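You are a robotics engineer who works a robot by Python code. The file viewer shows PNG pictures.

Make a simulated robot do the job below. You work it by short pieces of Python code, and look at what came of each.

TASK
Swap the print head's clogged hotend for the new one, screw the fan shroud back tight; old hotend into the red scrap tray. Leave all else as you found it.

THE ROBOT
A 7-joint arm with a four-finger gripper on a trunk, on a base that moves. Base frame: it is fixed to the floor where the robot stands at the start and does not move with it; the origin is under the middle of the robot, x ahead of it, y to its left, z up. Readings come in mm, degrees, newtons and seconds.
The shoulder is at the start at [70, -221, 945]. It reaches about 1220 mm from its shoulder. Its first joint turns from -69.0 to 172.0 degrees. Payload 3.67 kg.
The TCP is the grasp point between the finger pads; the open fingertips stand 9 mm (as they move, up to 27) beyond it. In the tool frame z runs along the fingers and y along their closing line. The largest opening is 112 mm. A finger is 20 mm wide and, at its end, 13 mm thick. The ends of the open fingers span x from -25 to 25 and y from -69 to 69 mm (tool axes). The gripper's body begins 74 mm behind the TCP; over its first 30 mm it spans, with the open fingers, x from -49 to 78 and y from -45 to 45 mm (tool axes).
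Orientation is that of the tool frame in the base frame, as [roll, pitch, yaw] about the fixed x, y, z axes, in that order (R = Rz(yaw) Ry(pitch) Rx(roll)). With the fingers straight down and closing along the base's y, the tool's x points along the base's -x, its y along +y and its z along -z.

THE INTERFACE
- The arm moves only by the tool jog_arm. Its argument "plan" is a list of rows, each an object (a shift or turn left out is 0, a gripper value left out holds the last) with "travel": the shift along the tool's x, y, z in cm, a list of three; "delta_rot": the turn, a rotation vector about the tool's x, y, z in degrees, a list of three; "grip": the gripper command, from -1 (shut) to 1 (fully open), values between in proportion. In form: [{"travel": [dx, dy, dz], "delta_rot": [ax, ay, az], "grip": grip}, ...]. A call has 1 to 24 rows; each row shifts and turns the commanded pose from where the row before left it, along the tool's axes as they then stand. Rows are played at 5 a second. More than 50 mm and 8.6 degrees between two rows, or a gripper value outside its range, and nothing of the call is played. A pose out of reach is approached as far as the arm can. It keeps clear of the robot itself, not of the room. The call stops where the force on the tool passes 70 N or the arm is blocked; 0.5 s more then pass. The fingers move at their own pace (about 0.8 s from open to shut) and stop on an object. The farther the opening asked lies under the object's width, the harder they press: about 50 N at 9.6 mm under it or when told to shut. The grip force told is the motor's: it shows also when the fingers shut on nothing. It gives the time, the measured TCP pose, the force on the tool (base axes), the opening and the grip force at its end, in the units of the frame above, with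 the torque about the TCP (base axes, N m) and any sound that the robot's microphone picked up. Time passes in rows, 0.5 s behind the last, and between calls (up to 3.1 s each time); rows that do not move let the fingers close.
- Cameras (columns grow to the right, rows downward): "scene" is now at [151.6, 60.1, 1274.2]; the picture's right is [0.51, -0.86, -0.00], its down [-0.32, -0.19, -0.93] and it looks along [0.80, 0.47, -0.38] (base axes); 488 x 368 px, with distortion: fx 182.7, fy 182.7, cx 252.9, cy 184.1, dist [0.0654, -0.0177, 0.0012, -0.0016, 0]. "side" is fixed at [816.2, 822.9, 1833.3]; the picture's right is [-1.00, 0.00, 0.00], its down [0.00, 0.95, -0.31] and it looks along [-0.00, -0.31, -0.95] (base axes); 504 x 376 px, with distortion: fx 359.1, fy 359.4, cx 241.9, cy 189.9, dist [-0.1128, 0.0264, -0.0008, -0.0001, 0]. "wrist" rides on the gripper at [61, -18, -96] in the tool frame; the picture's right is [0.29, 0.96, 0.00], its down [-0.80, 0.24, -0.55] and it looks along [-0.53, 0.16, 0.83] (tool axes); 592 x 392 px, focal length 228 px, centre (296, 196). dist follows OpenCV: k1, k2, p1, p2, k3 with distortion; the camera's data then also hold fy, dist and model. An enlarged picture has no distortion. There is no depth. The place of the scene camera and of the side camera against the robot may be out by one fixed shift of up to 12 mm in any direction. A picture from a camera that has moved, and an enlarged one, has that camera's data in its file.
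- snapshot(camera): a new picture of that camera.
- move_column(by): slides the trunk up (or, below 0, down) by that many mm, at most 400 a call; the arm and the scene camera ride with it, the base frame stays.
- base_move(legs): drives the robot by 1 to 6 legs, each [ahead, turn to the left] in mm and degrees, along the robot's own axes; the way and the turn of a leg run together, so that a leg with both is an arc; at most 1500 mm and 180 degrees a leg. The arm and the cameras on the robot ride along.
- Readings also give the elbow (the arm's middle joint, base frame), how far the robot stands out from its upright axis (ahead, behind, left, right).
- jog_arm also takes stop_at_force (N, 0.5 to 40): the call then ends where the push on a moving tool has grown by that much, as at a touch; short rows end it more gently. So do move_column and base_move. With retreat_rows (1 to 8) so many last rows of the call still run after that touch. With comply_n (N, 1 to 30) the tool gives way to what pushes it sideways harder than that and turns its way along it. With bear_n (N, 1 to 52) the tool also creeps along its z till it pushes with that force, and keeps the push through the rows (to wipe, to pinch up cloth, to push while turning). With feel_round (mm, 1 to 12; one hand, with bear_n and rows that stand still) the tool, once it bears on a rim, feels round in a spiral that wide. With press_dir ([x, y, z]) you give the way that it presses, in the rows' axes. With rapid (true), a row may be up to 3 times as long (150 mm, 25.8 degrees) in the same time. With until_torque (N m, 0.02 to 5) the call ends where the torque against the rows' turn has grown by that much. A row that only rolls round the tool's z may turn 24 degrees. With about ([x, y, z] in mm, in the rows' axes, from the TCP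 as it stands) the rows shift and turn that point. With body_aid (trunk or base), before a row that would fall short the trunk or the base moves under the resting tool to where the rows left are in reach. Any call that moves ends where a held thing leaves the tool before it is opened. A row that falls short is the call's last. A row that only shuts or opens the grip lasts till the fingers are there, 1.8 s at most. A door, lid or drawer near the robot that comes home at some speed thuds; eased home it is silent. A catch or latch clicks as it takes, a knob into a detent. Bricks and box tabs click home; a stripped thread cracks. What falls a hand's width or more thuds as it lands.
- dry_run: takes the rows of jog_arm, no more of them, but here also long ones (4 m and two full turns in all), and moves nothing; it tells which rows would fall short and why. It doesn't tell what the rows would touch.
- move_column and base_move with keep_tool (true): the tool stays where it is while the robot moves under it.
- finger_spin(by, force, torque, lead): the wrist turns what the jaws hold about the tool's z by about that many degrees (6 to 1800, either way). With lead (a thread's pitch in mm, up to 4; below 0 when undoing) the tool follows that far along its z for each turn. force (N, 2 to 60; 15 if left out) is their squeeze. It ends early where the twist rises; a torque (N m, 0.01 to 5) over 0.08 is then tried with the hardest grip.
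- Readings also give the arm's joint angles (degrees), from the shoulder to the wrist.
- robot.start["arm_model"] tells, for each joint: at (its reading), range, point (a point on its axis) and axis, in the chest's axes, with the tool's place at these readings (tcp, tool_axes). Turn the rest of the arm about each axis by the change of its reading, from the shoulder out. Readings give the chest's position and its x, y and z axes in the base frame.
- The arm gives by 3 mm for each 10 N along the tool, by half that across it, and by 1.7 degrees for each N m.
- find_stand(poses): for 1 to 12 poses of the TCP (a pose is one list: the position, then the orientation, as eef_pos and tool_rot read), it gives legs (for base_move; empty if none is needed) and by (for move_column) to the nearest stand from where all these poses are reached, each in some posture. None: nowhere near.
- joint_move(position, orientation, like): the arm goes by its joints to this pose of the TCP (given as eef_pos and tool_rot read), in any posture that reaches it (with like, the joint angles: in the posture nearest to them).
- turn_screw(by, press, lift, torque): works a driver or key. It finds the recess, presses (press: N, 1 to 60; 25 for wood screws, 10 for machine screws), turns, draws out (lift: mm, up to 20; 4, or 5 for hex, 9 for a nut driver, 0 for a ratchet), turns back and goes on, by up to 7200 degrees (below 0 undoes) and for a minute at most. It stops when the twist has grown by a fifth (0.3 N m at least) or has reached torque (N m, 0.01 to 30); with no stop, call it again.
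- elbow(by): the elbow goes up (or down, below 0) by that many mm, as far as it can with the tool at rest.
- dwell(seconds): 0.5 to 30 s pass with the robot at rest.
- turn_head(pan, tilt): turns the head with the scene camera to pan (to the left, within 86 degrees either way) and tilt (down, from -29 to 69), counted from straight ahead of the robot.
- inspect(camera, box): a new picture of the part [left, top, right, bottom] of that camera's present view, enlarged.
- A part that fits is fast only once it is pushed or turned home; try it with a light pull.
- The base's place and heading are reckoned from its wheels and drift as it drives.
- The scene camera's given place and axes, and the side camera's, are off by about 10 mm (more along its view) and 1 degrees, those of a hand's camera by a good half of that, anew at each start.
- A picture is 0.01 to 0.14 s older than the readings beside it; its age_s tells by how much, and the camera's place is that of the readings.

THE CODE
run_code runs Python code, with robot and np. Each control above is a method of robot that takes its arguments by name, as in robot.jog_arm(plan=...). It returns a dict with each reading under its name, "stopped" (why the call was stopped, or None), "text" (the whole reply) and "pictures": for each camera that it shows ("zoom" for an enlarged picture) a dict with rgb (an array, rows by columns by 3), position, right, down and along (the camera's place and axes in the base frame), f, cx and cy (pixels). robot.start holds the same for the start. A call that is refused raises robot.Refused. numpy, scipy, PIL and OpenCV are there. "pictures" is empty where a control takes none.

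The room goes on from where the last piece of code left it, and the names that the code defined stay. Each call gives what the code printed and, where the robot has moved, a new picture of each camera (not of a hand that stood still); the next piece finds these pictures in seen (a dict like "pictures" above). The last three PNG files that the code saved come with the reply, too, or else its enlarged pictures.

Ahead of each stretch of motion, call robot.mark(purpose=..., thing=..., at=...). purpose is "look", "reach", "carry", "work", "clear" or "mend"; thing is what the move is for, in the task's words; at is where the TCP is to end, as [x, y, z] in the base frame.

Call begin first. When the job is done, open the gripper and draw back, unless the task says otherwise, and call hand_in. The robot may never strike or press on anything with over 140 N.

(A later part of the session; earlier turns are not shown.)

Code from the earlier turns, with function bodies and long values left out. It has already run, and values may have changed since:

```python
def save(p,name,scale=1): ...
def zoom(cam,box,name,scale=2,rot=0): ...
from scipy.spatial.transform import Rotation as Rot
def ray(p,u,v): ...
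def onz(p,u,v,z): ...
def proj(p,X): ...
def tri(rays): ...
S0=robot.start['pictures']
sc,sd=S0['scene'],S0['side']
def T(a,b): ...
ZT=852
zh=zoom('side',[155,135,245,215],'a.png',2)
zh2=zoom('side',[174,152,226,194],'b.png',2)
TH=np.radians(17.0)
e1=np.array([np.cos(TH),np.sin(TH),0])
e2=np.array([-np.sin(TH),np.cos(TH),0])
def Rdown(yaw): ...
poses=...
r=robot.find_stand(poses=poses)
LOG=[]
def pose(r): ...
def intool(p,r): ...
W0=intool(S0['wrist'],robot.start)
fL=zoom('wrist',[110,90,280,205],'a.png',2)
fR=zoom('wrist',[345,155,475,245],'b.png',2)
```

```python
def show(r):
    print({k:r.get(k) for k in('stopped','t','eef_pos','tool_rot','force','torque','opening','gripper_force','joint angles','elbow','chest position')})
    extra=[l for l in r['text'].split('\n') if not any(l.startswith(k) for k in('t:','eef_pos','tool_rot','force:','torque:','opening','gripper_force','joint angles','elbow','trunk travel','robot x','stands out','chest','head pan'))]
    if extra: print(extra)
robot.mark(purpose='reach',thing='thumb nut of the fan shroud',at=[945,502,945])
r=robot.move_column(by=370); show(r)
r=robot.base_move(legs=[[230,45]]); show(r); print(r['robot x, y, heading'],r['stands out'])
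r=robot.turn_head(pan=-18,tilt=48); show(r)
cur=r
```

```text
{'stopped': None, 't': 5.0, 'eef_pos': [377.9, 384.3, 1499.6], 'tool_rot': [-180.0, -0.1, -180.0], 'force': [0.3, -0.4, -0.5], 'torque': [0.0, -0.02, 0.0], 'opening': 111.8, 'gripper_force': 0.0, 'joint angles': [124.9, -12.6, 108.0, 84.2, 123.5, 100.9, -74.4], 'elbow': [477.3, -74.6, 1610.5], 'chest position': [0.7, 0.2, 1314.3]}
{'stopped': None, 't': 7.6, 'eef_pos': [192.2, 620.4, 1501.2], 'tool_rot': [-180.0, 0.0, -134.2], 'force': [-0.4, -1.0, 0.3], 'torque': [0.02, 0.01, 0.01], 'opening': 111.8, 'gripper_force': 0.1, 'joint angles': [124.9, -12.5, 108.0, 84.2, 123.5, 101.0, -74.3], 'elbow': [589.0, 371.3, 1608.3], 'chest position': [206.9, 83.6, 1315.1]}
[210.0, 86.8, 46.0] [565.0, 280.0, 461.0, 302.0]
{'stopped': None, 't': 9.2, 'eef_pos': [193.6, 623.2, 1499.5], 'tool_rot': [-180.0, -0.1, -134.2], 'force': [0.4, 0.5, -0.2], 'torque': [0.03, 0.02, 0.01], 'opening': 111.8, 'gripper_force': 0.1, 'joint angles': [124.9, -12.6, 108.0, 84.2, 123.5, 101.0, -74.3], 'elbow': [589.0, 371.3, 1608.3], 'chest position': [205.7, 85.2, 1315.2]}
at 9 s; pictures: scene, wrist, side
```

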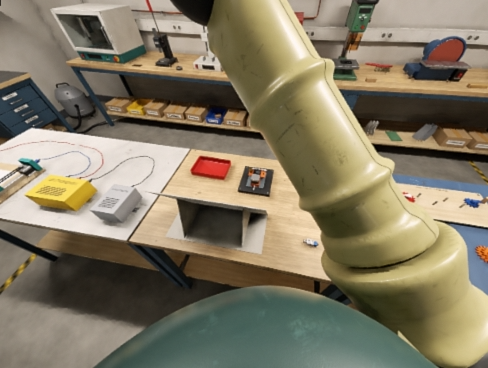

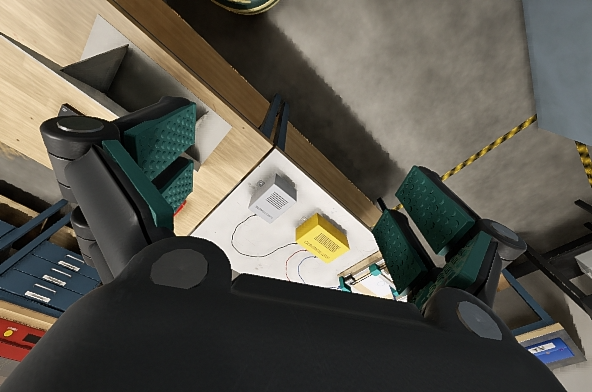

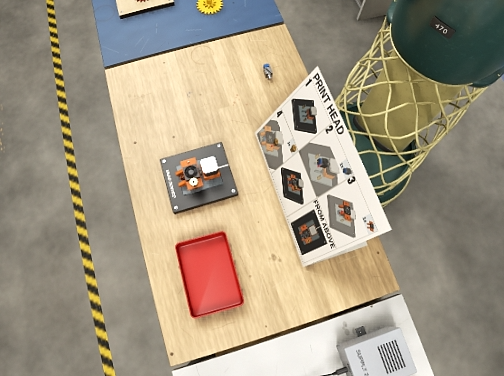

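```python
S1=seen
for k,p in seen.items(): print(k,{a:b for a,b in p.items() if a!='rgb'})
np.set_printoptions(precision=4,suppress=True)
W1=intool(seen['wrist'],cur); print({k:v for k,v in W1.items() if k!='rgb'}); print({k:v for k,v in W0.items() if k!='rgb'})
for i in range(3):
    r=robot.snapshot(camera='wrist'); print(r['pictures']['wrist']['position'],r['pictures']['wrist']['along'],[k for k in r])
zs1=zoom('scene',[228,158,284,200],'a.png',2)
zs2=zoom('scene',[285,222,341,264],'b.png',2)
np.set_printoptions(precision=2,suppress=True)
```

```text
scene {'position': array([ 326.5,  165.9, 1594.5]), 'right': array([ 0.47, -0.88,  0.  ]), 'down': array([-0.66, -0.35, -0.67]), 'along': array([ 0.59,  0.31, -0.74]), 'f': 182.7, 'cx': 252.9, 'cy': 184.1, 'fy': 182.7, 'dist': array([ 0.07, -0.02,  0.  , -0.  ,  0.  ]), 'model': 'radial', 'age_s': 0.046}
wrist {'position': array([ 164.1,  565.7, 1596.6]), 'right': array([-0.89,  0.46, -0.  ]), 'down': array([0.38, 0.74, 0.55]), 'along': array([ 0.26,  0.49, -0.83]), 'f': 228.3, 'cx': 296.0, 'cy': 196.0, 'age_s': 0.048}
side {'position': array([ 816.2,  822.8, 1833.3]), 'right': array([-1.,  0.,  0.]), 'down': array([ 0.  ,  0.95, -0.31]), 'along': array([-0.  , -0.31, -0.95]), 'f': 359.1, 'cx': 241.9, 'cy': 189.9, 'fy': 359.4, 'dist': array([-0.11,  0.03, -0.  , -0.  ,  0.  ]), 'model': 'radial', 'age_s': 0.078}
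{'position': array([ 61.9581, -18.9381, -96.992 ]), 'right': array([0.2877, 0.9578, 0.002 ]), 'down': array([-0.796 ,  0.2403, -0.5557]), 'along': array([-0.5327,  0.1583,  0.8315]), 'f': 228.3, 'cx': 296.0, 'cy': 196.0, 'age_s': 0.048}
{'position': array([ 59.4683, -19.    , -96.3964]), 'right': array([0.2861, 0.9582, 0.0008]), 'down': array([-0.7959,  0.2382, -0.5565]), 'along': array([-0.5335,  0.1587,  0.8309]), 'f': 228.3, 'cx': 296.0, 'cy': 196.0, 'age_s': 0.029}
[ 164.1  565.7 1596.6] [ 0.2569  0.4912 -0.8324] ['stopped', 'text', 'taken', 'pictures']
[ 164.1  565.7 1596.6] [ 0.2569  0.4912 -0.8324] ['stopped', 'text', 'taken', 'pictures']
[ 164.1  565.7 1596.6] [ 0.2569  0.4912 -0.8324] ['stopped', 'text', 'taken', 'pictures']
at 9 s; pictures: a.png, b.png
```

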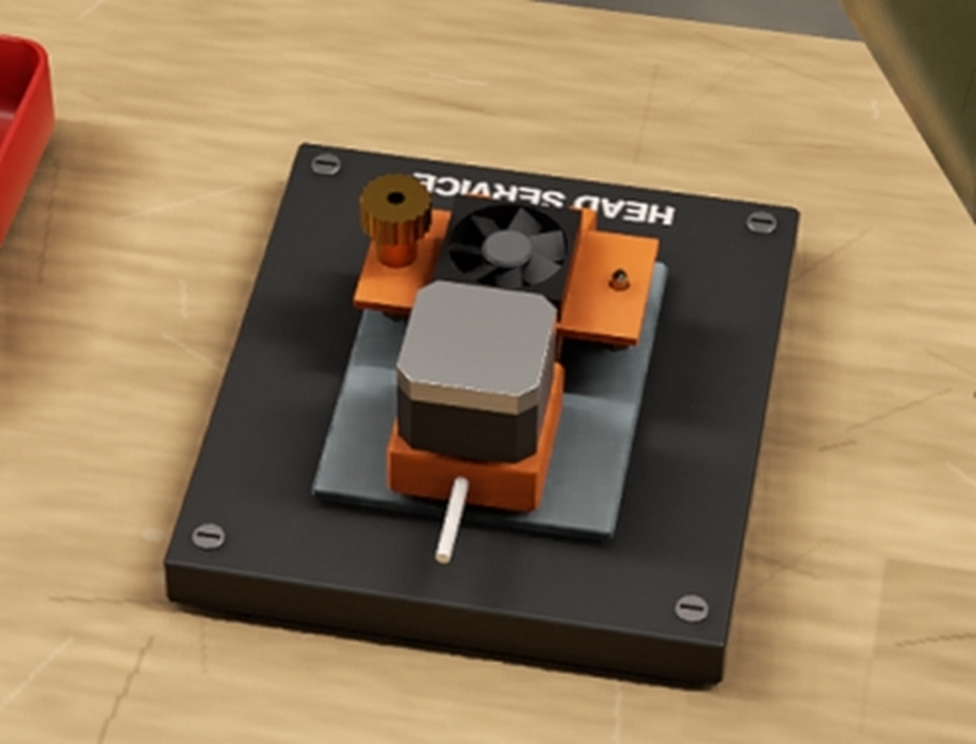

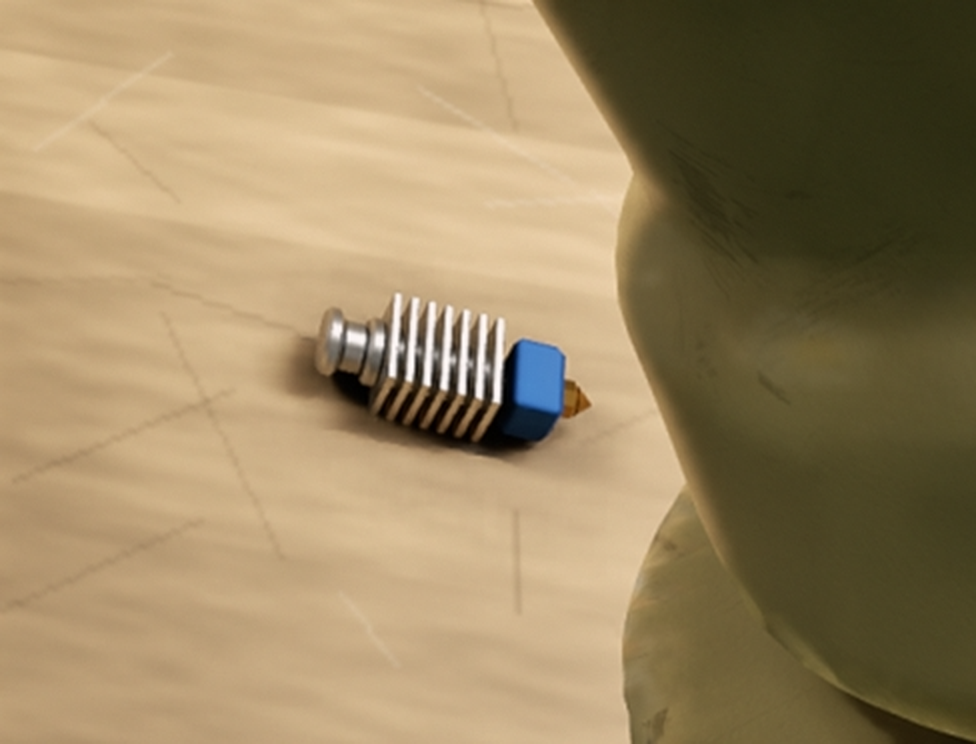

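```python
pts={'s_farR':((761,221),(168,247)),'s_farL':((325,163),(281,681)),'s_nearR':((692,607),(683,102)),'s_nearL':((208,535),(817,523)),
'nut':((396,197),(447,440)),'fan':((508,246),(422,350)),'pin':((621,273),(395,250)),'motor':((478,339),(592,282)),
'sh_nearL':((354,301),(538,478)),'sh_nearR':((638,340),(462,211)),'sh_farR':((659,239),(320,250)),'pl_nearL':((313,491),(724,459)),'pl_nearR':((613,536),(646,195)),
'b_nearL':((165,563),(864,551)),'b_nearLbot':((168,601),(864,570))}
P={}
for n,(a,b) in pts.items():
    X,e=tri([ray(zs1,a[0]/2,a[1]/2),ray(zh,b[0]/2,b[1]/2)]); P[n]=X
    print(n,X,e)
d=(P['s_farR']+P['s_farL']-P['s_nearR']-P['s_nearL']); print(np.degrees(np.arctan2(d[1],d[0])),np.linalg.norm(d)/2)
d=(P['s_farL']+P['s_nearL']-P['s_nearR']-P['s_farR']); print(np.degrees(np.arctan2(d[1],d[0]))-90,np.linalg.norm(d)/2)
for n in P:
    d=P[n]-P['fan']; print(n,np.array([d@e1,d@e2,P[n][2]]))
```

```text
s_farR [1039.82  422.63  877.67] [0.75, 0.75]
s_farL [997.87 561.15 877.78] [0.87, 0.87]
s_nearR [881.94 374.61 877.99] [0.72, 0.72]
s_nearL [839.9  512.93 878.13] [0.97, 0.97]
nut [944.   505.04 931.84] [0.83, 0.83]
fan [954.35 472.06 917.34] [0.79, 0.79]
pin [964.3  438.51 912.6 ] [0.76, 0.76]
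motor [903.84 456.3  930.39] [0.66, 0.66]
sh_nearL [920.86 507.73 906.48] [1.2, 1.2]
sh_nearR [945.65 423.77 907.42] [0.84, 0.84]
sh_farR [987.44 436.43 908.03] [0.84, 0.84]
pl_nearL [867.96 493.1  880.08] [1.08, 1.08]
pl_nearR [893.32 406.38 880.08] [1.52, 1.52]
b_nearL [826.3  520.42 875.05] [1.55, 1.55]
b_nearLbot [826.49 520.82 857.03] [1.56, 1.56]
16.94527677959408 165.0902150797304
16.87837082237573 144.65214196902107
s_farR [ 67.28 -72.26 877.67]
s_farL [ 67.66  72.48 877.78]
s_nearR [-97.74 -72.02 877.99]
s_nearL [-97.5   72.55 878.13]
nut [ -0.25  34.57 931.84]
fan [  0.     0.   917.34]
pin [ -0.3  -34.99 912.6 ]
motor [-52.92  -0.3  930.39]
sh_nearL [-21.6   43.9  906.48]
sh_nearR [-22.45 -43.63 907.42]
sh_farR [ 21.22 -43.74 908.03]
pl_nearL [-76.46  45.39 880.08]
pl_nearR [-77.57 -44.96 880.08]
b_nearL [-108.32   83.69  875.05]
b_nearLbot [-108.02   84.01  857.03]
at 9 s; pictures: none, as the robot has not moved
```

```python
AM=robot.start['arm_model']
def fk(q,chest,axes):
    Rr=np.eye(3); tt=np.zeros(3); pts=[]
    for i in range(7):
        p=np.array(AM['point'][i]); a=np.array(AM['axis'][i]); a=a/np.linalg.norm(a)
        pts.append(Rr@p+tt)
        Ri=Rot.from_rotvec(a*np.radians(q[i]-AM['at'][i])).as_matrix()
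        tt=Rr@(p-Ri@p)+tt; Rr=Rr@Ri
    C=np.array(axes).T
    tcp=C@(Rr@np.array(AM['tcp'])+tt)+chest
    return tcp, C@Rr@np.array(AM['tool_axes']).T, [C@p+chest for p in pts]
def fkr(r): return fk(r['joint angles'],np.array(r['chest position']),r['chest axes'])
print(fkr(cur)[0],cur['eef_pos'])
def g_of(mm): return float(np.clip(mm/56.0-1,-1,1))
def rows_from(start,poses,grips=None):
    t,R=start; rows=[]
    for i,(t2,R2) in enumerate(poses):
        row={'travel':[float(x) for x in R.T@(t2-t)/10],'delta_rot':[float(x) for x in Rot.from_matrix(R.T@R2).as_rotvec(degrees=True)]}
        if grips is not None and grips[i] is not None: row['grip']=float(grips[i])
        rows.append(row); t,R=t2,R2
    return rows
def yaw_of(R): return np.degrees(np.arctan2(R[1,0],R[0,0]))
def ease(n,k=0.25):
    x=(np.arange(n)+0.5)/n; v=np.minimum(1,np.minimum(x,1-x)/k+0.15); s=np.cumsum(v); return s/s[-1]
def curve(ctrl,n,k=0.25):
    # rounded polyline, sampled with eased speed
    P_=np.array(ctrl,float)
    for _ in range(4):
        if len(P_)<3: break
        Q=[P_[0]]
        for i in range(len(P_)-1):
            a,b=P_[i],P_[i+1]
            if i>0: Q.append(.75*a+.25*b)
            if i<len(P_)-2: Q.append(.25*a+.75*b)
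        Q.append(P_[-1]); P_=np.array(Q)
    L=np.r_[0,np.cumsum(np.linalg.norm(np.diff(P_[:,:3],axis=0),axis=1)+1e-9)]
    s=ease(n,k)*L[-1]
    return np.array([np.interp(s,L,P_[:,j]) for j in range(P_.shape[1])]).T
t0=np.array([193.0,621.8,1500.2]); R0=Rdown(-134.2)
c=curve([[*t0,225.8],[620,560,1420,130],[900,505,1170,62]],24,0.12)
ps=[(p[:3],Rdown(p[3])) for p in c]
rows1=rows_from((t0,R0),ps)
print(max(np.linalg.norm(x['travel']) for x in rows1),max(np.linalg.norm(x['delta_rot']) for x in rows1))
r=robot.dry_run(plan=rows1); print(r['text'])
ps2=ps[3::4]+[(np.array([944,505,1050.]),Rdown(17)),(np.array([944,505,947.]),Rdown(17))]
r=robot.dry_run(plan=rows_from((t0,R0),ps2)); print(r['text'])
```

```text
[ 192.46  623.17 1500.29] [193.6, 623.2, 1499.5]
3.67457785433373 8.021711812849302
every row is in reach
every row is in reach
at 9 s; pictures: scene, wrist, side
```

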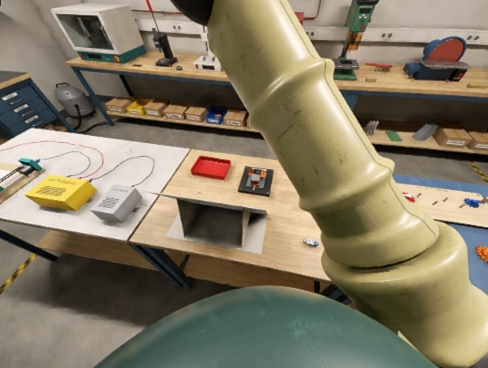

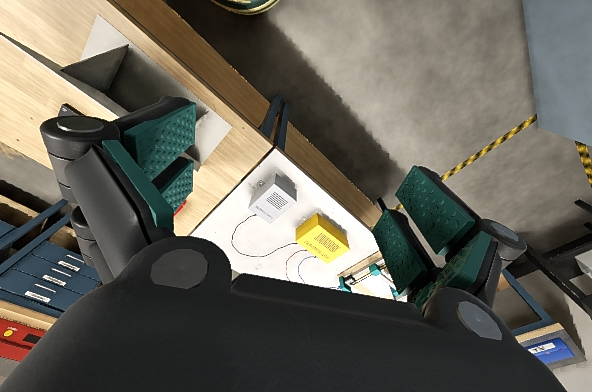

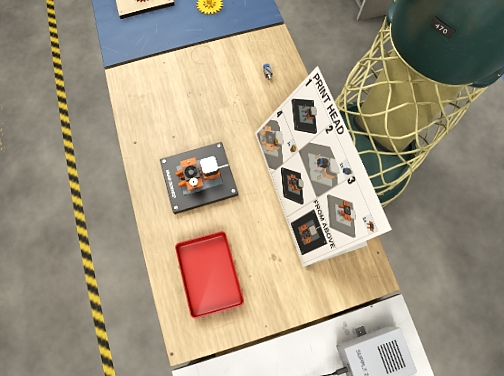

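```python
def jog(rows,**kw):
    global cur
    r=robot.jog_arm(plan=rows,**kw); cur=r; LOG.append((rows,r)); show(r); return r
robot.mark(purpose='reach',thing='thumb nut of the fan shroud',at=[944,505,947])
r=jog(rows1)
print(fkr(r)[0], list(r['pictures']))
if 'wrist' in r['pictures']:
    print(intool(r['pictures']['wrist'],r)['position'])
```

```text
{'stopped': None, 't': 14.5, 'eef_pos': [903.2, 504.8, 1169.3], 'tool_rot': [179.9, -0.1, 61.9], 'force': [0.0, 0.4, -0.8], 'torque': [0.0, -0.05, -0.02], 'opening': 111.8, 'gripper_force': 0.0, 'joint angles': [120.4, 38.9, 55.0, 96.6, 112.1, 73.9, 31.3], 'elbow': [890.8, 39.6, 1509.9], 'chest position': [206.1, 85.0, 1315.3]}
["joints allow a turn about the tool's z of: [170.0, -200.0]"]
[ 902.2   505.48 1169.86] []
at 15 s; pictures: scene, wrist, side
```

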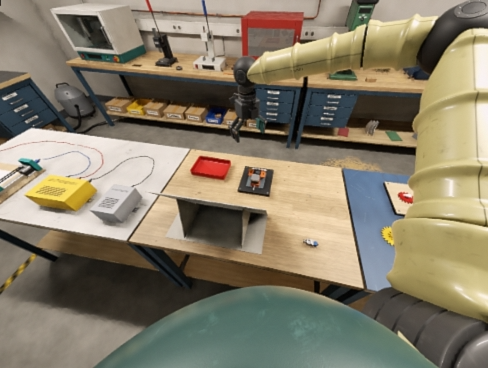

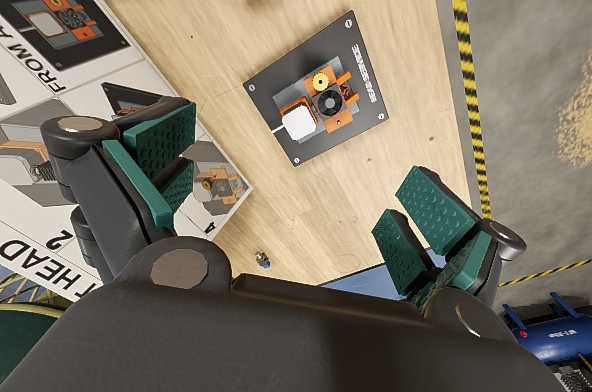

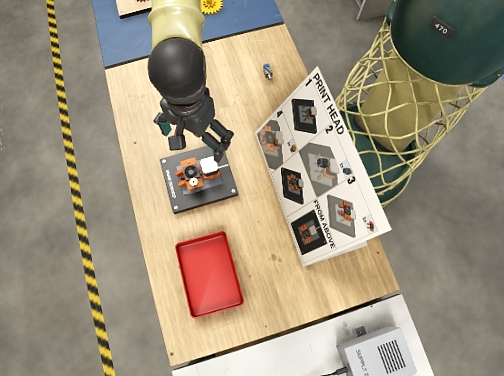

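```python
rA=cur
wA=zoom('wrist',[235,5,395,170],'a.png',2)
print(intool(wA,rA)['position'])
wA2=zoom('wrist',[270,62,370,145],'b.png',2)
wA3=zoom('wrist',[0,0,150,100],'c.png',2)
```

```text
[ 61.79 -19.02 -95.73]
at 15 s; pictures: a.png, b.png, c.png
```

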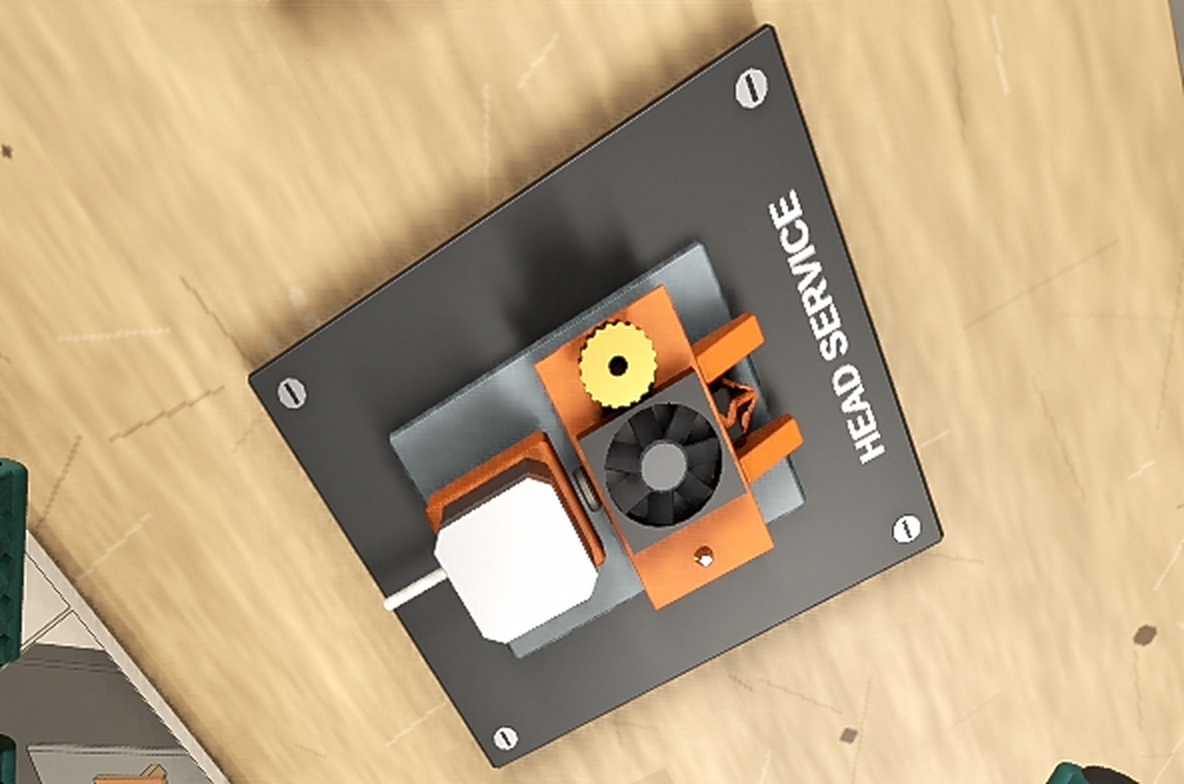

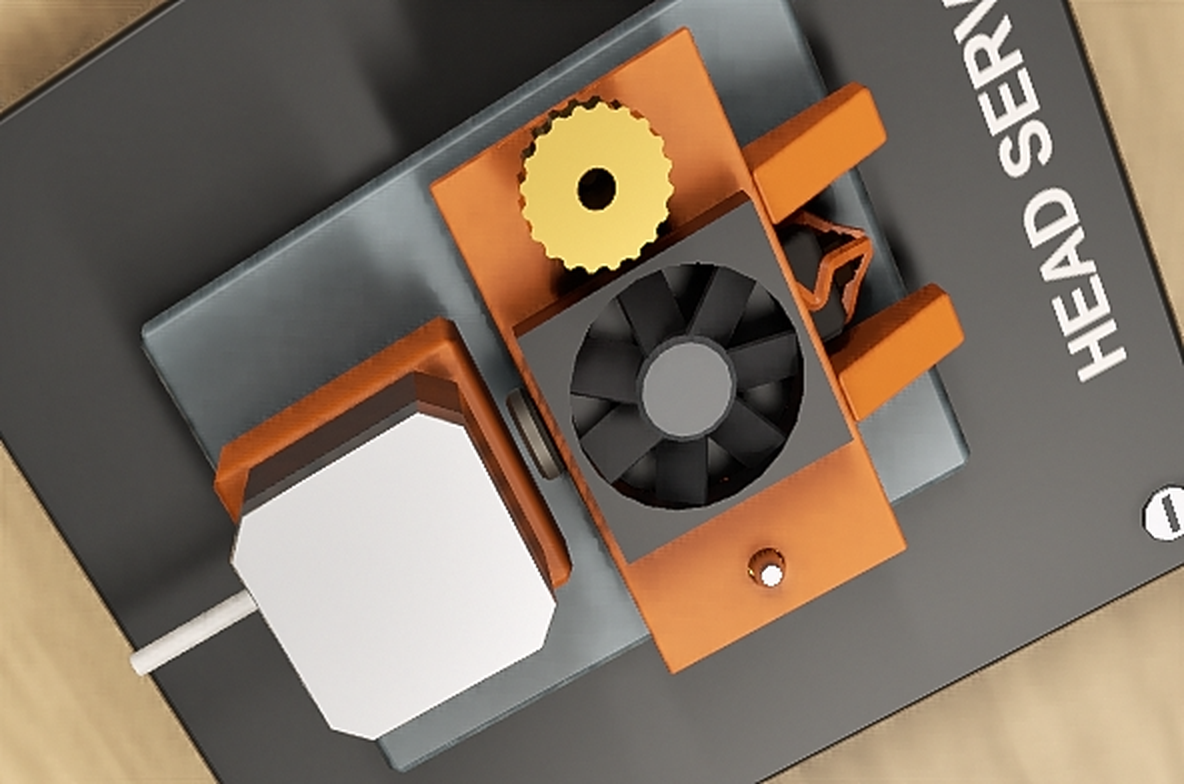

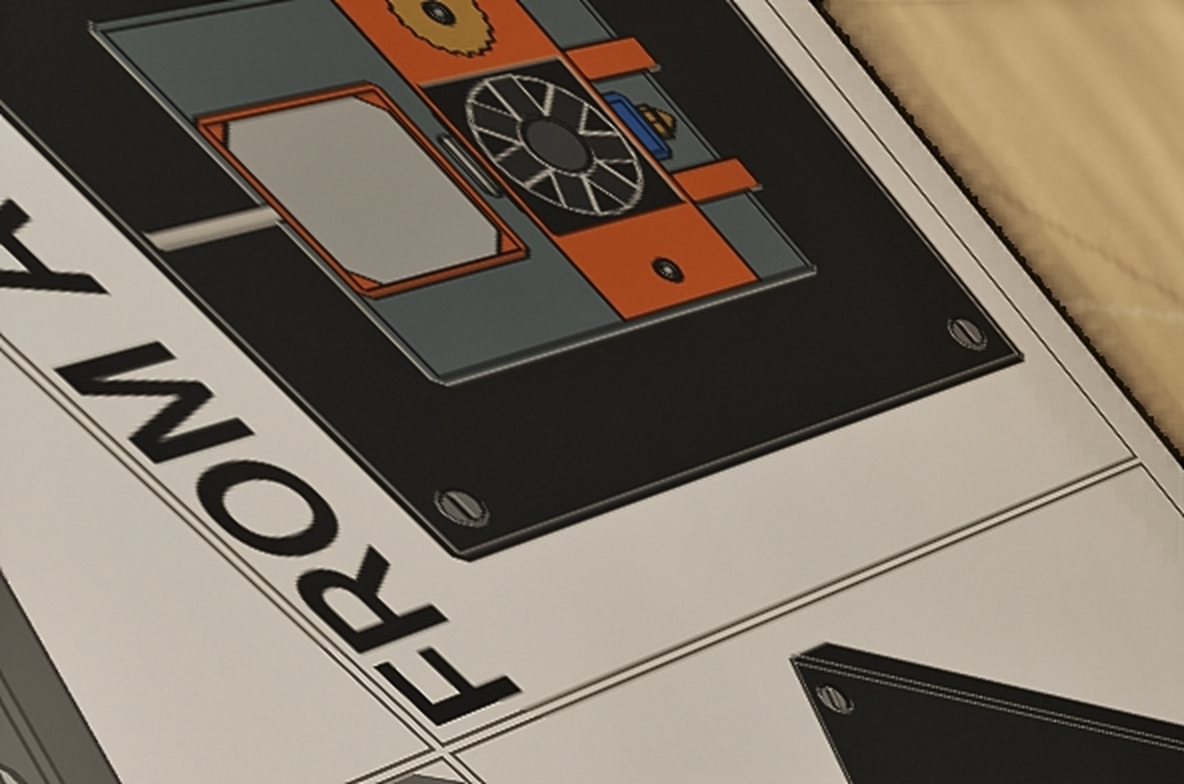

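```python
obsA={'s_farL':(751,88),'s_farR':(906,528),'s_nearL':(291,392),'s_nearR':(505,738),'nut':(618,365),'fan':(664,466),'pin':(705,560),'sh_nearL':(534,364),'sh_nearR':(656,609),'sh_farR':(774,546),'sh_farL':(664,284)}
for n,u in obsA.items():
    if n in P: print(n,onz(wA,u[0]/2,u[1]/2,P[n][2]),P[n])
# camera against the open fingertips
from scipy.optimize import least_squares
Rc0=np.array([[0.2869,0.958,0.0],[-0.796,0.239,-0.556],[-0.533,0.1595,0.831]]).T
U,_,Vt=np.linalg.svd(Rc0); Rc0=U@Vt
def npix(p,u,s=2): return np.array([(u[0]/s-p['cx'])/p['f'],(u[1]/s-p['cy'])/p['f']])
fo=[(npix(fL,(602,88)),(1,1,-1)),(npix(fL,(590,367)),(1,0,-1)),(npix(fL,(583,480)),(-1,0,-1)),(npix(fL,(575,696)),(-1,1,-1)),
    (npix(fR,(620,89)),(1,1,1)),(npix(fR,(458,352)),(1,0,1)),(npix(fR,(384,462)),(-1,0,1)),(npix(fR,(251,674)),(-1,1,1))]
def res(x):
    Rc=Rot.from_rotvec(np.radians(x[3:6])).as_matrix()@Rc0; out=[]
    for n,(sx,o,sy) in fo:
        X=np.array([sx*(x[6] if o else x[7]),sy*x[8],9.0]); c=Rc.T@(X-x[:3]); out+=list((c[:2]/c[2]-n)*120/0.15)
    return np.r_[out,(x[:3]-[61,-18.5,-96])/4,x[3:6]/0.6,(x[8]-55.9)/0.4]
s=least_squares(res,[61,-18,-96,0,0,0,25,5,56]); print(s.x,s.fun)
```

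```text
s_farL [990.91 577.01 877.78] [997.87 561.15 877.78]
s_farR [1034.86  443.17  877.67] [1039.82  422.63  877.67]
s_nearL [838.27 527.17 878.13] [839.9  512.93 878.13]
s_nearR [882.41 393.19 877.99] [881.94 374.61 877.99]
nut [939.73 521.43 931.84] [944.   505.04 931.84]
fan [950.59 489.27 917.34] [954.35 472.06 917.34]
pin [960.66 457.08 912.6 ] [964.3  438.51 912.6 ]
sh_nearL [917.1  523.11 906.48] [920.86 507.73 906.48]
sh_nearR [943.68 442.46 907.42] [945.65 423.77 907.42]
sh_farR [983.59 455.68 908.03] [987.44 436.43 908.03]
[  58.59  -19.19 -100.5    -0.17    0.21    0.47   24.85    4.74   55.83] [ 0.24  0.03 -0.34  0.09  0.5   0.76 -0.54 -0.83  0.98 -0.51 -1.4   0.3
  0.17  0.57  0.27 -0.44 -0.6  -0.17 -1.13 -0.29  0.35  0.79 -0.16]
at 15 s; pictures: none, as the robot has not moved
```

```python
CAMT=np.array([61.0,-18.6,-96.3])
def est(r=None,verbose=False):
    r=r or cur
    t,R=pose(r); tf,Rf,_=fkr(r)
    p=robot.snapshot(camera='wrist')['pictures']['wrist']
    Rc=np.array([p['right'],p['down'],p['along']]).T
    Rk=Rc@Rc0.T
    Rm=Rot.from_matrix([R,Rf,Rk]).mean().as_matrix()
    tc=p['position']-Rk@CAMT
    if verbose:
        print('eef',t,'fk',tf,'cam',tc); print([Rot.from_matrix(x).as_euler('xyz',degrees=True) for x in(R,Rf,Rk)])
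    return (t+tf+tc)/3,Rm
def path(ways,n,k=0.25,start=None,open_to=None,open_from=None):
    # ways: [x,y,z,yaw]; tool kept pointing down
    t,R=start or est()
    y0=yaw_of(R)
    c=curve([[*t,y0]]+[list(w) for w in ways],n,k)
    ps=[(p[:3],Rdown(p[3])) for p in c]
    gr=None
    if open_to is not None:
        o0=cur['opening'] if open_from is None else open_from
        m=max(1,min(n-1,int(abs(open_to-o0)/8)))
        gr=[g_of(o0+(open_to-o0)*(i+1)/m) if i<m else None for i in range(n)]
    return rows_from((t,R),ps,gr)
est(verbose=True)
r=jog(path([[935,516,1100,30],[940,518,1030,17]],10,open_to=80))
est(verbose=True)
rB=cur
```

```text
eef [ 903.2  504.8 1169.3] fk [ 902.2   505.48 1169.86] cam [ 903.34  505.91 1168.58]
[array([179.9,  -0.1,  61.9]), array([179.84,  -0.06,  61.88]), array([179.88,  -0.25,  61.88])]
{'stopped': None, 't': 17.4, 'eef_pos': [937.7, 518.1, 1031.1], 'tool_rot': [-179.9, 0.3, 17.0], 'force': [0.0, 0.4, 0.2], 'torque': [0.03, 0.01, -0.01], 'opening': 80.1, 'gripper_force': 0.1, 'joint angles': [113.2, 34.6, 46.9, 91.0, 111.2, 62.1, 72.4], 'elbow': [900.4, 89.2, 1465.2], 'chest position': [206.3, 83.8, 1316.2]}
["joints allow a turn about the tool's z of: [130.0, -240.0]"]
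eef [ 937.7  518.1 1031.1] fk [ 936.28  517.88 1032.06] cam [ 937.06  518.34 1029.65]
[array([-179.9,    0.3,   17. ]), array([179.94,   0.24,  17.17]), array([179.99,   0.05,  17.21])]
at 17 s; pictures: scene, wrist, side
```

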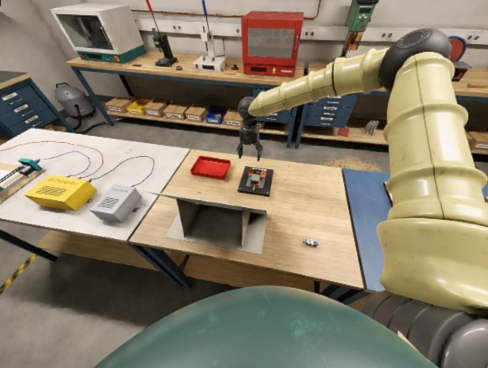

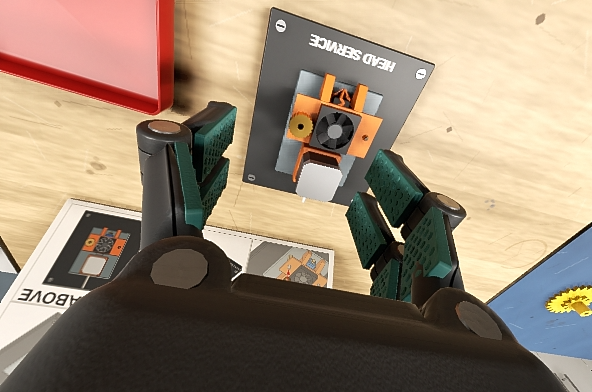

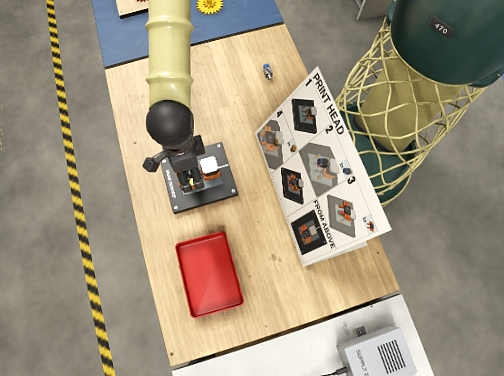

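```python
wB=zoom('wrist',[190,5,450,215],'a.png',2)
wB2=zoom('wrist',[275,68,395,205],'b.png',2)
wB3=zoom('wrist',[205,90,405,225],'c.png',2)
print(wB['position'],wB2['position'],seen['wrist']['position'])
sB=robot.inspect(camera='side',box=[140,125,245,215])['pictures']['zoom']
cB=robot.inspect(camera='scene',box=[215,125,295,200])['pictures']['zoom']
```

```text
[ 989.9  554.2 1125.9] [ 989.9  554.2 1125.9] [ 989.9  554.2 1125.9]
at 17 s; pictures: a.png, b.png, c.png
```

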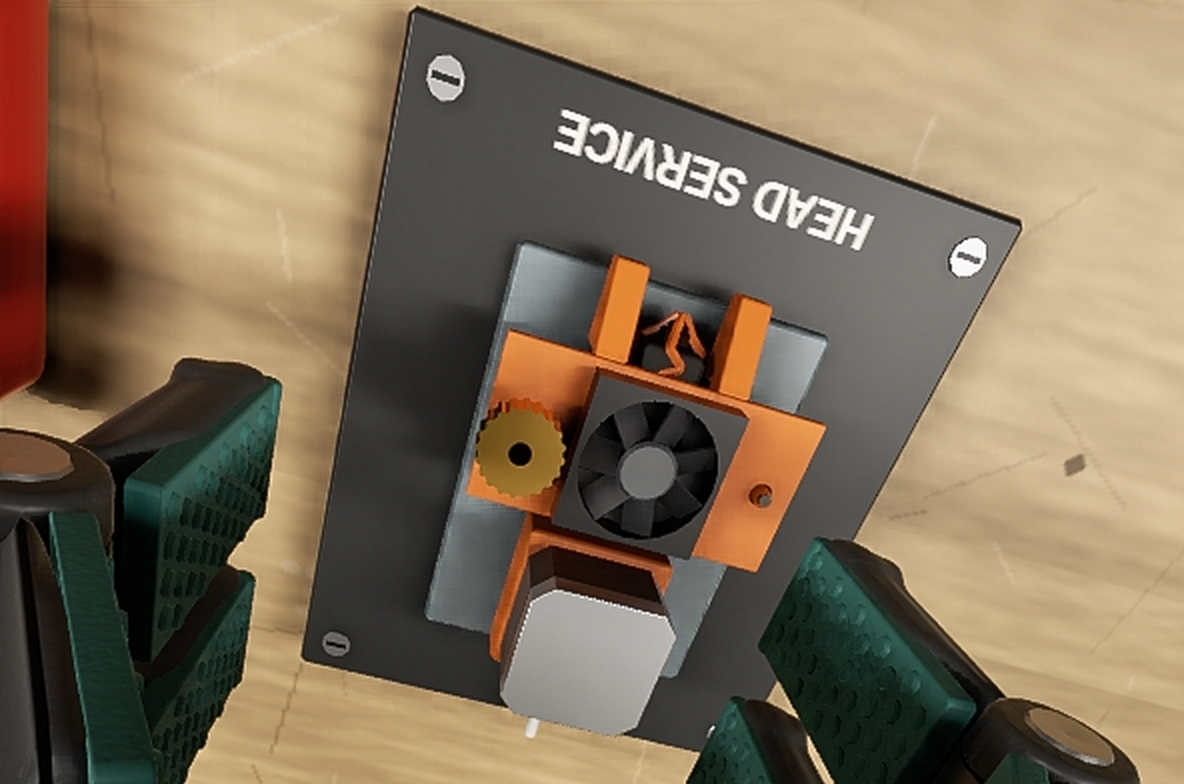

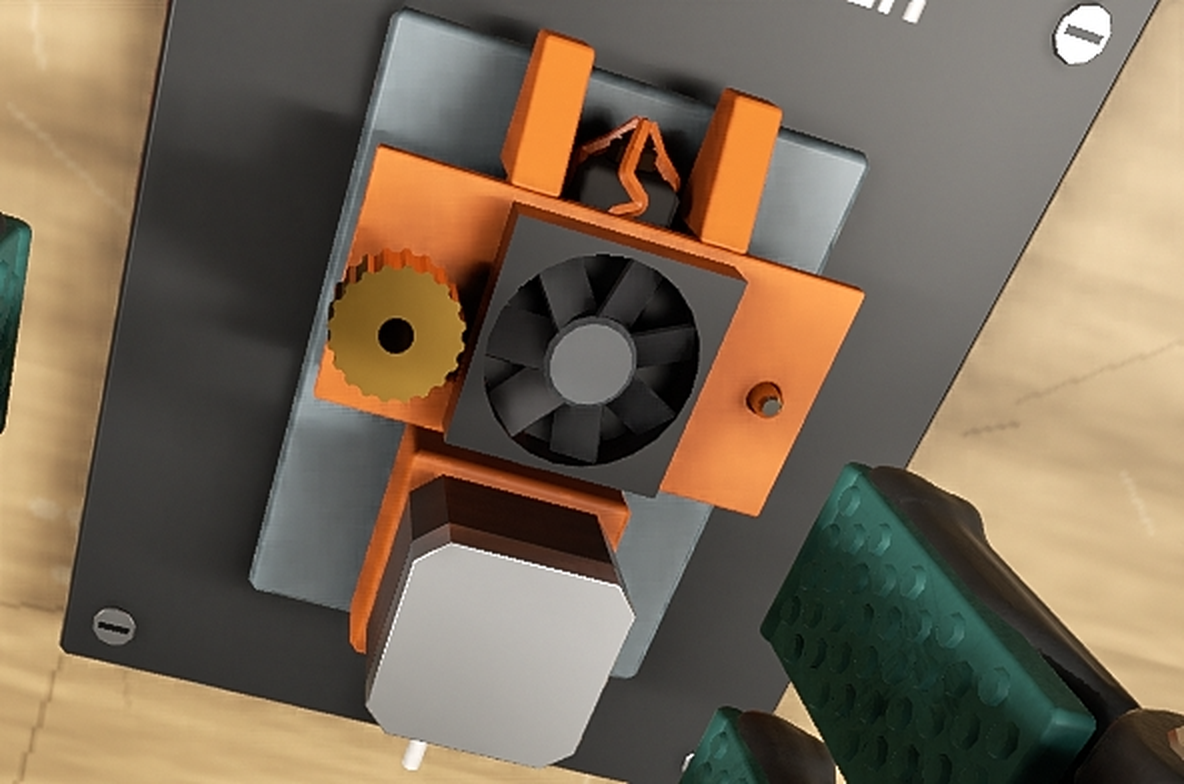

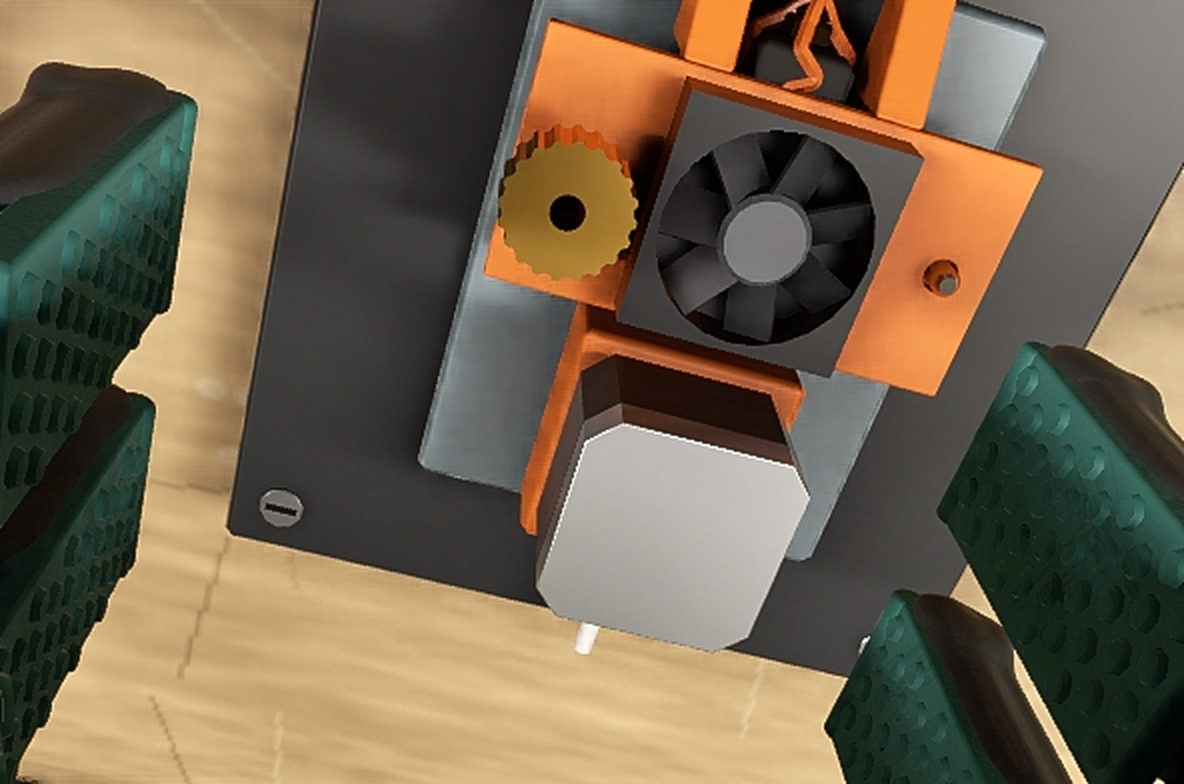

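```python
OBS=[] # (view, name, normalised pixel, sigma in rad)
def add(view,p,d,px=1.2):
    for n,u in d.items(): OBS.append((view,n,npix(p,u),px/2/p['f']))
add('scene',zs1,{n:a for n,(a,b) in pts.items() if not n.startswith(('pl','b_'))},1.5)
add('side',zh,{n:b for n,(a,b) in pts.items() if n.startswith('s_')})
add('side',zh2,{'nut':(390.5,533.5),'fan':(344,359),'pin':(293,171),'sh_farR':(149,173),'sh_nearR':(417,96),'sh_nearL':(565,601),'sh_farL':(288,679),
   'f_farR':(187,281),'f_nearR':(439,209),'f_nearL':(505,441),'f_farL':(252,513),'m1':(564,361),'m2':(609,381),'m3':(510,178),'m4':(532,139)},1.8)
add('A',wA,{n:u for n,u in obsA.items() if n.startswith('s_')})
add('A',wA2,{'nut':(597,188.5),'fan':(687,389),'pin':(771,575),'sh_nearL':(430,187),'sh_farL':(686,27),'sh_farR':(907,548),'sh_nearR':(672,674),
   'f_nearL':(516,339),'f_farL':(751,200),'f_farR':(853,440),'f_nearR':(631,563),'m1':(463,425),'m2':(419,412),'m3':(556,603),'m4':(543,645)},1.5)
add('B',wB,{'s_farL':(446,78),'s_farR':(968,257.5),'s_nearL':(336,643.5)})
add('B',wB2,{'nut':(396,335),'fan':(591,363.5),'pin':(771,406),'sh_farL':(378,147),'sh_farR':(865,292),'sh_nearR':(756,517),'sh_nearL':(314,397),
   'f_farL':(515,211),'f_farR':(747,281),'f_nearR':(657,498),'f_nearL':(444,441),'m1':(452,543),'m2':(413,561),'m3':(618,584),'m4':(635,617),'s_nearL':(114,626),'s_farR':(1083,35)},1.5)
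FOBS=[(111.8,n,c) for n,c in fo]
for u,c in [((199,102),(1,1,-1)),((169,308),(1,0,-1)),((157,401),(-1,0,-1)),((134,568),(-1,1,-1)),((1026,340),(1,1,1)),((936,513),(1,0,1)),((896,588),(-1,0,1)),((823,729),(-1,1,1))]:
    FOBS.append((80.1,npix(wB3,u),c))
def est_from(r,p):
    t,R=pose(r); tf,Rf,_=fkr(r); Rk=np.array([p['right'],p['down'],p['along']]).T@Rc0.T
    return (t+tf+p['position']-Rk@CAMT)/3, Rot.from_matrix([R,Rf,Rk]).mean().as_matrix()
VIEWS={'A':est_from(rA,wA),'B':est_from(rB,wB)}
FIX={'side':zh,'scene':zs1}
M0={'s_farR':(67.5,-72.5,-2),'s_farL':(67.5,72.5,-2),'s_nearR':(-97.5,-72.5,-2),'s_nearL':(-97.5,72.5,-2),'nut':(0,35,52),'fan':(0,0,37),'pin':(0,-35,33),'motor':(-53,0,50),
'sh_nearL':(-22,44,27),'sh_nearR':(-22,-44,27),'sh_farR':(22,-44,27),'sh_farL':(22,44,27),'f_nearL':(-20,20,37),'f_nearR':(-20,-20,37),'f_farR':(20,-20,37),'f_farL':(20,20,37),
'm1':(-32,16,50),'m2':(-37,21,50),'m3':(-32,-16,50),'m4':(-37,-21,50)}
def Rz(a): return Rot.from_euler('z',a,degrees=True).as_matrix()
def rv(v): return Rot.from_rotvec(np.radians(v)).as_matrix()
def bundle(verbose=True):
    global MOD,HP,HY,CT,CR,VP,TIPZ,FIXP
    names=list(M0); vs=list(VIEWS); fs=list(FIX); ops=sorted({o for o,_,_ in FOBS})
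    def un(x):
        i=0; d={}
        d['hp']=x[0:3]; d['hy']=x[3]; d['ct']=x[4:7]; d['cr']=x[7:10]; d['fg']=x[10:13]; i=13
        d['tz']=dict(zip(ops,x[i:i+len(ops)])); i+=len(ops)
        d['v']={v:x[i+6*k:i+6*k+6] for k,v in enumerate(vs+fs)}; i+=6*len(vs+fs)
        d['m']={n:x[i+3*k:i+3*k+3] for k,n in enumerate(names)}
        return d
    def f(x):
        d=un(x); out=[]; Rc=rv(d['cr'])@Rc0; cams={}
        for v in vs:
            t=VIEWS[v][0]+d['v'][v][:3]; R=rv(d['v'][v][3:])@VIEWS[v][1]
            cams[v]=(t+R@d['ct'],R@Rc); out+=list(d['v'][v][:3]/0.6)+list(d['v'][v][3:]/0.08)
        for v in fs:
            p=FIX[v]; cams[v]=(p['position']+d['v'][v][:3],rv(d['v'][v][3:])@np.array([p['right'],p['down'],p['along']]).T)
            out+=list(d['v'][v][:3]/12)+list(d['v'][v][3:]/1.0)
        H=Rz(d['hy']); m=d['m']
        out+=list((d['ct']-CAMT)/4)+list(d['cr']/0.6)
        out+=[m['fan'][0]/.01,m['fan'][1]/.01,(m['sh_farR'][2]+m['sh_farL'][2]+m['sh_nearL'][2]+m['sh_nearR'][2]-108)/.01,(m['s_farR'][0]-m['s_farL'][0])/.05,(m['s_nearR'][0]-m['s_nearL'][0])/.05,(m['s_farR'][1]-m['s_nearR'][1])/.05,(m['s_farL'][1]-m['s_nearL'][1])/.05]
        out+=[(m[a][2]-m['s_farR'][2])/.05 for a in('s_farL','s_nearL','s_nearR')]
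        for n in names: out+=list((m[n]-M0[n])/8)
        out+=[(d['tz'][111.8]-9)/0.4,d['fg'][2]/0.4]
        for o,n,(sx,ou,sy) in FOBS:
            X=np.array([sx*(d['fg'][0] if ou else d['fg'][1]),sy*(o/2+d['fg'][2]),d['tz'][o]]); c=Rc.T@(X-d['ct']); out+=list((c[:2]/c[2]-n)*120/0.2)
        for v,n,u,sg in OBS:
            c=cams[v][1].T@(d['hp']+H@m[n]-cams[v][0]); out+=list((c[:2]/c[2]-u)/sg)
        return np.array(out)
    x0=np.r_[950,488,880,17,CAMT,0,0,0,25,5,0,[27-18*(o/112)**3 for o in ops],np.zeros(6*len(vs+fs)),np.array([M0[n] for n in names]).ravel()]
    s=least_squares(f,x0,loss='soft_l1',f_scale=2); d=un(s.x)
    sd_=np.sqrt(np.diag(np.linalg.inv(s.jac.T@s.jac)))
    MOD,HP,HY,CT,CR,TIPZ=d['m'],d['hp'],d['hy'],d['ct'],rv(d['cr'])@Rc0,d['tz']
    VP={v:(VIEWS[v][0]+d['v'][v][:3],rv(d['v'][v][3:])@VIEWS[v][1]) for v in vs}; FIXP={v:d['v'][v] for v in fs}
    print('rms',np.sqrt(np.mean(s.fun**2)),'max',np.abs(s.fun).max()); print('head',HP,HY,sd_[:4]); print('cam',CT,d['cr'],sd_[4:10]); print('fingers',d['fg'],TIPZ)
    for v in d['v']: print(v,d['v'][v])
    if verbose:
        for n in names: print(n,MOD[n])
bundle()
def H2B(X): return HP+Rz(HY)@np.array(X,float)
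print('nut',H2B(MOD['nut']))
```

```text
rms 0.44472512029858685 max 2.2259963498929913
head [948.04 482.43 873.69] 17.5894496473493 [0.67 0.81 1.83 0.12]
cam [ 59.36 -18.5  -99.91] [ 0.07 -0.22  0.6 ] [0.46 0.47 0.74 0.16 0.16 0.09]
fingers [24.87  4.84 -0.22] {80.1: np.float64(20.815584529535936), 111.8: np.float64(9.026530295690447)}
A [-0.28 -0.25 -0.17 -0.02  0.01  0.01]
B [ 0.32  0.22  0.18  0.02  0.01 -0.02]
side [-9.12  8.25 -4.34  0.05  0.05  0.65]
scene [-3.78  3.11 -0.65 -0.1   0.22  0.69]
s_farR [ 67.55 -72.29  -3.08]
s_farL [67.55 72.86 -3.07]
s_nearR [-97.68 -72.29  -3.07]
s_nearL [-97.68  72.86  -3.08]
nut [-0.04 34.86 51.45]
fan [ 0.   -0.   37.06]
pin [ -0.07 -34.97  31.75]
motor [-53.    -0.11  49.98]
sh_nearL [-21.95  43.79  26.68]
sh_nearR [-21.95 -43.75  26.84]
sh_farR [ 21.71 -43.69  26.85]
sh_farL [21.55 43.93 27.63]
f_nearL [-20.03  19.94  36.98]
f_nearR [-19.78 -20.07  37.06]
f_farR [ 19.78 -20.06  36.39]
f_farL [19.77 20.01 36.83]
m1 [-32.11  15.64  51.24]
m2 [-37.34  20.78  51.1 ]
m3 [-32.05 -15.53  50.81]
m4 [-36.88 -20.32  51.92]
nut [937.46 515.65 925.13]
at 17 s; pictures: none, as the robot has not moved
```

```python
N=H2B([0,35,51.5])
r=jog(path([[N[0],N[1],964,HY]],6,start=VP['B'],open_to=36))
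rC=cur; est(verbose=True)
wC=zoom('wrist',[200,0,520,290],'a.png',2)
wC2=zoom('wrist',[240,85,410,235],'b.png',2)
wC3=zoom('wrist',[255,100,365,200],'c.png',2)
```

```text
{'stopped': None, 't': 19.1, 'eef_pos': [938.1, 517.0, 963.2], 'tool_rot': [179.9, 0.0, 17.6], 'force': [0.8, 0.3, 1.2], 'torque': [-0.04, -0.03, -0.02], 'opening': 36.0, 'gripper_force': 0.0, 'joint angles': [108.4, 33.9, 46.0, 89.9, 108.1, 57.9, 73.2], 'elbow': [903.7, 105.4, 1429.5], 'chest position': [206.4, 85.5, 1313.4]}
["joints allow a turn about the tool's z of: [130.0, -240.0]"]
eef [938.1 517.  963.2] fk [937.13 517.02 962.83] cam [936.86 514.87 963.3 ]
[array([179.9,   0. ,  17.6]), array([179.98,   0.04,  17.41]), array([-179.95,   -0.17,   17.51])]
at 19 s; pictures: scene, wrist, side, a.png, b.png, c.png
```

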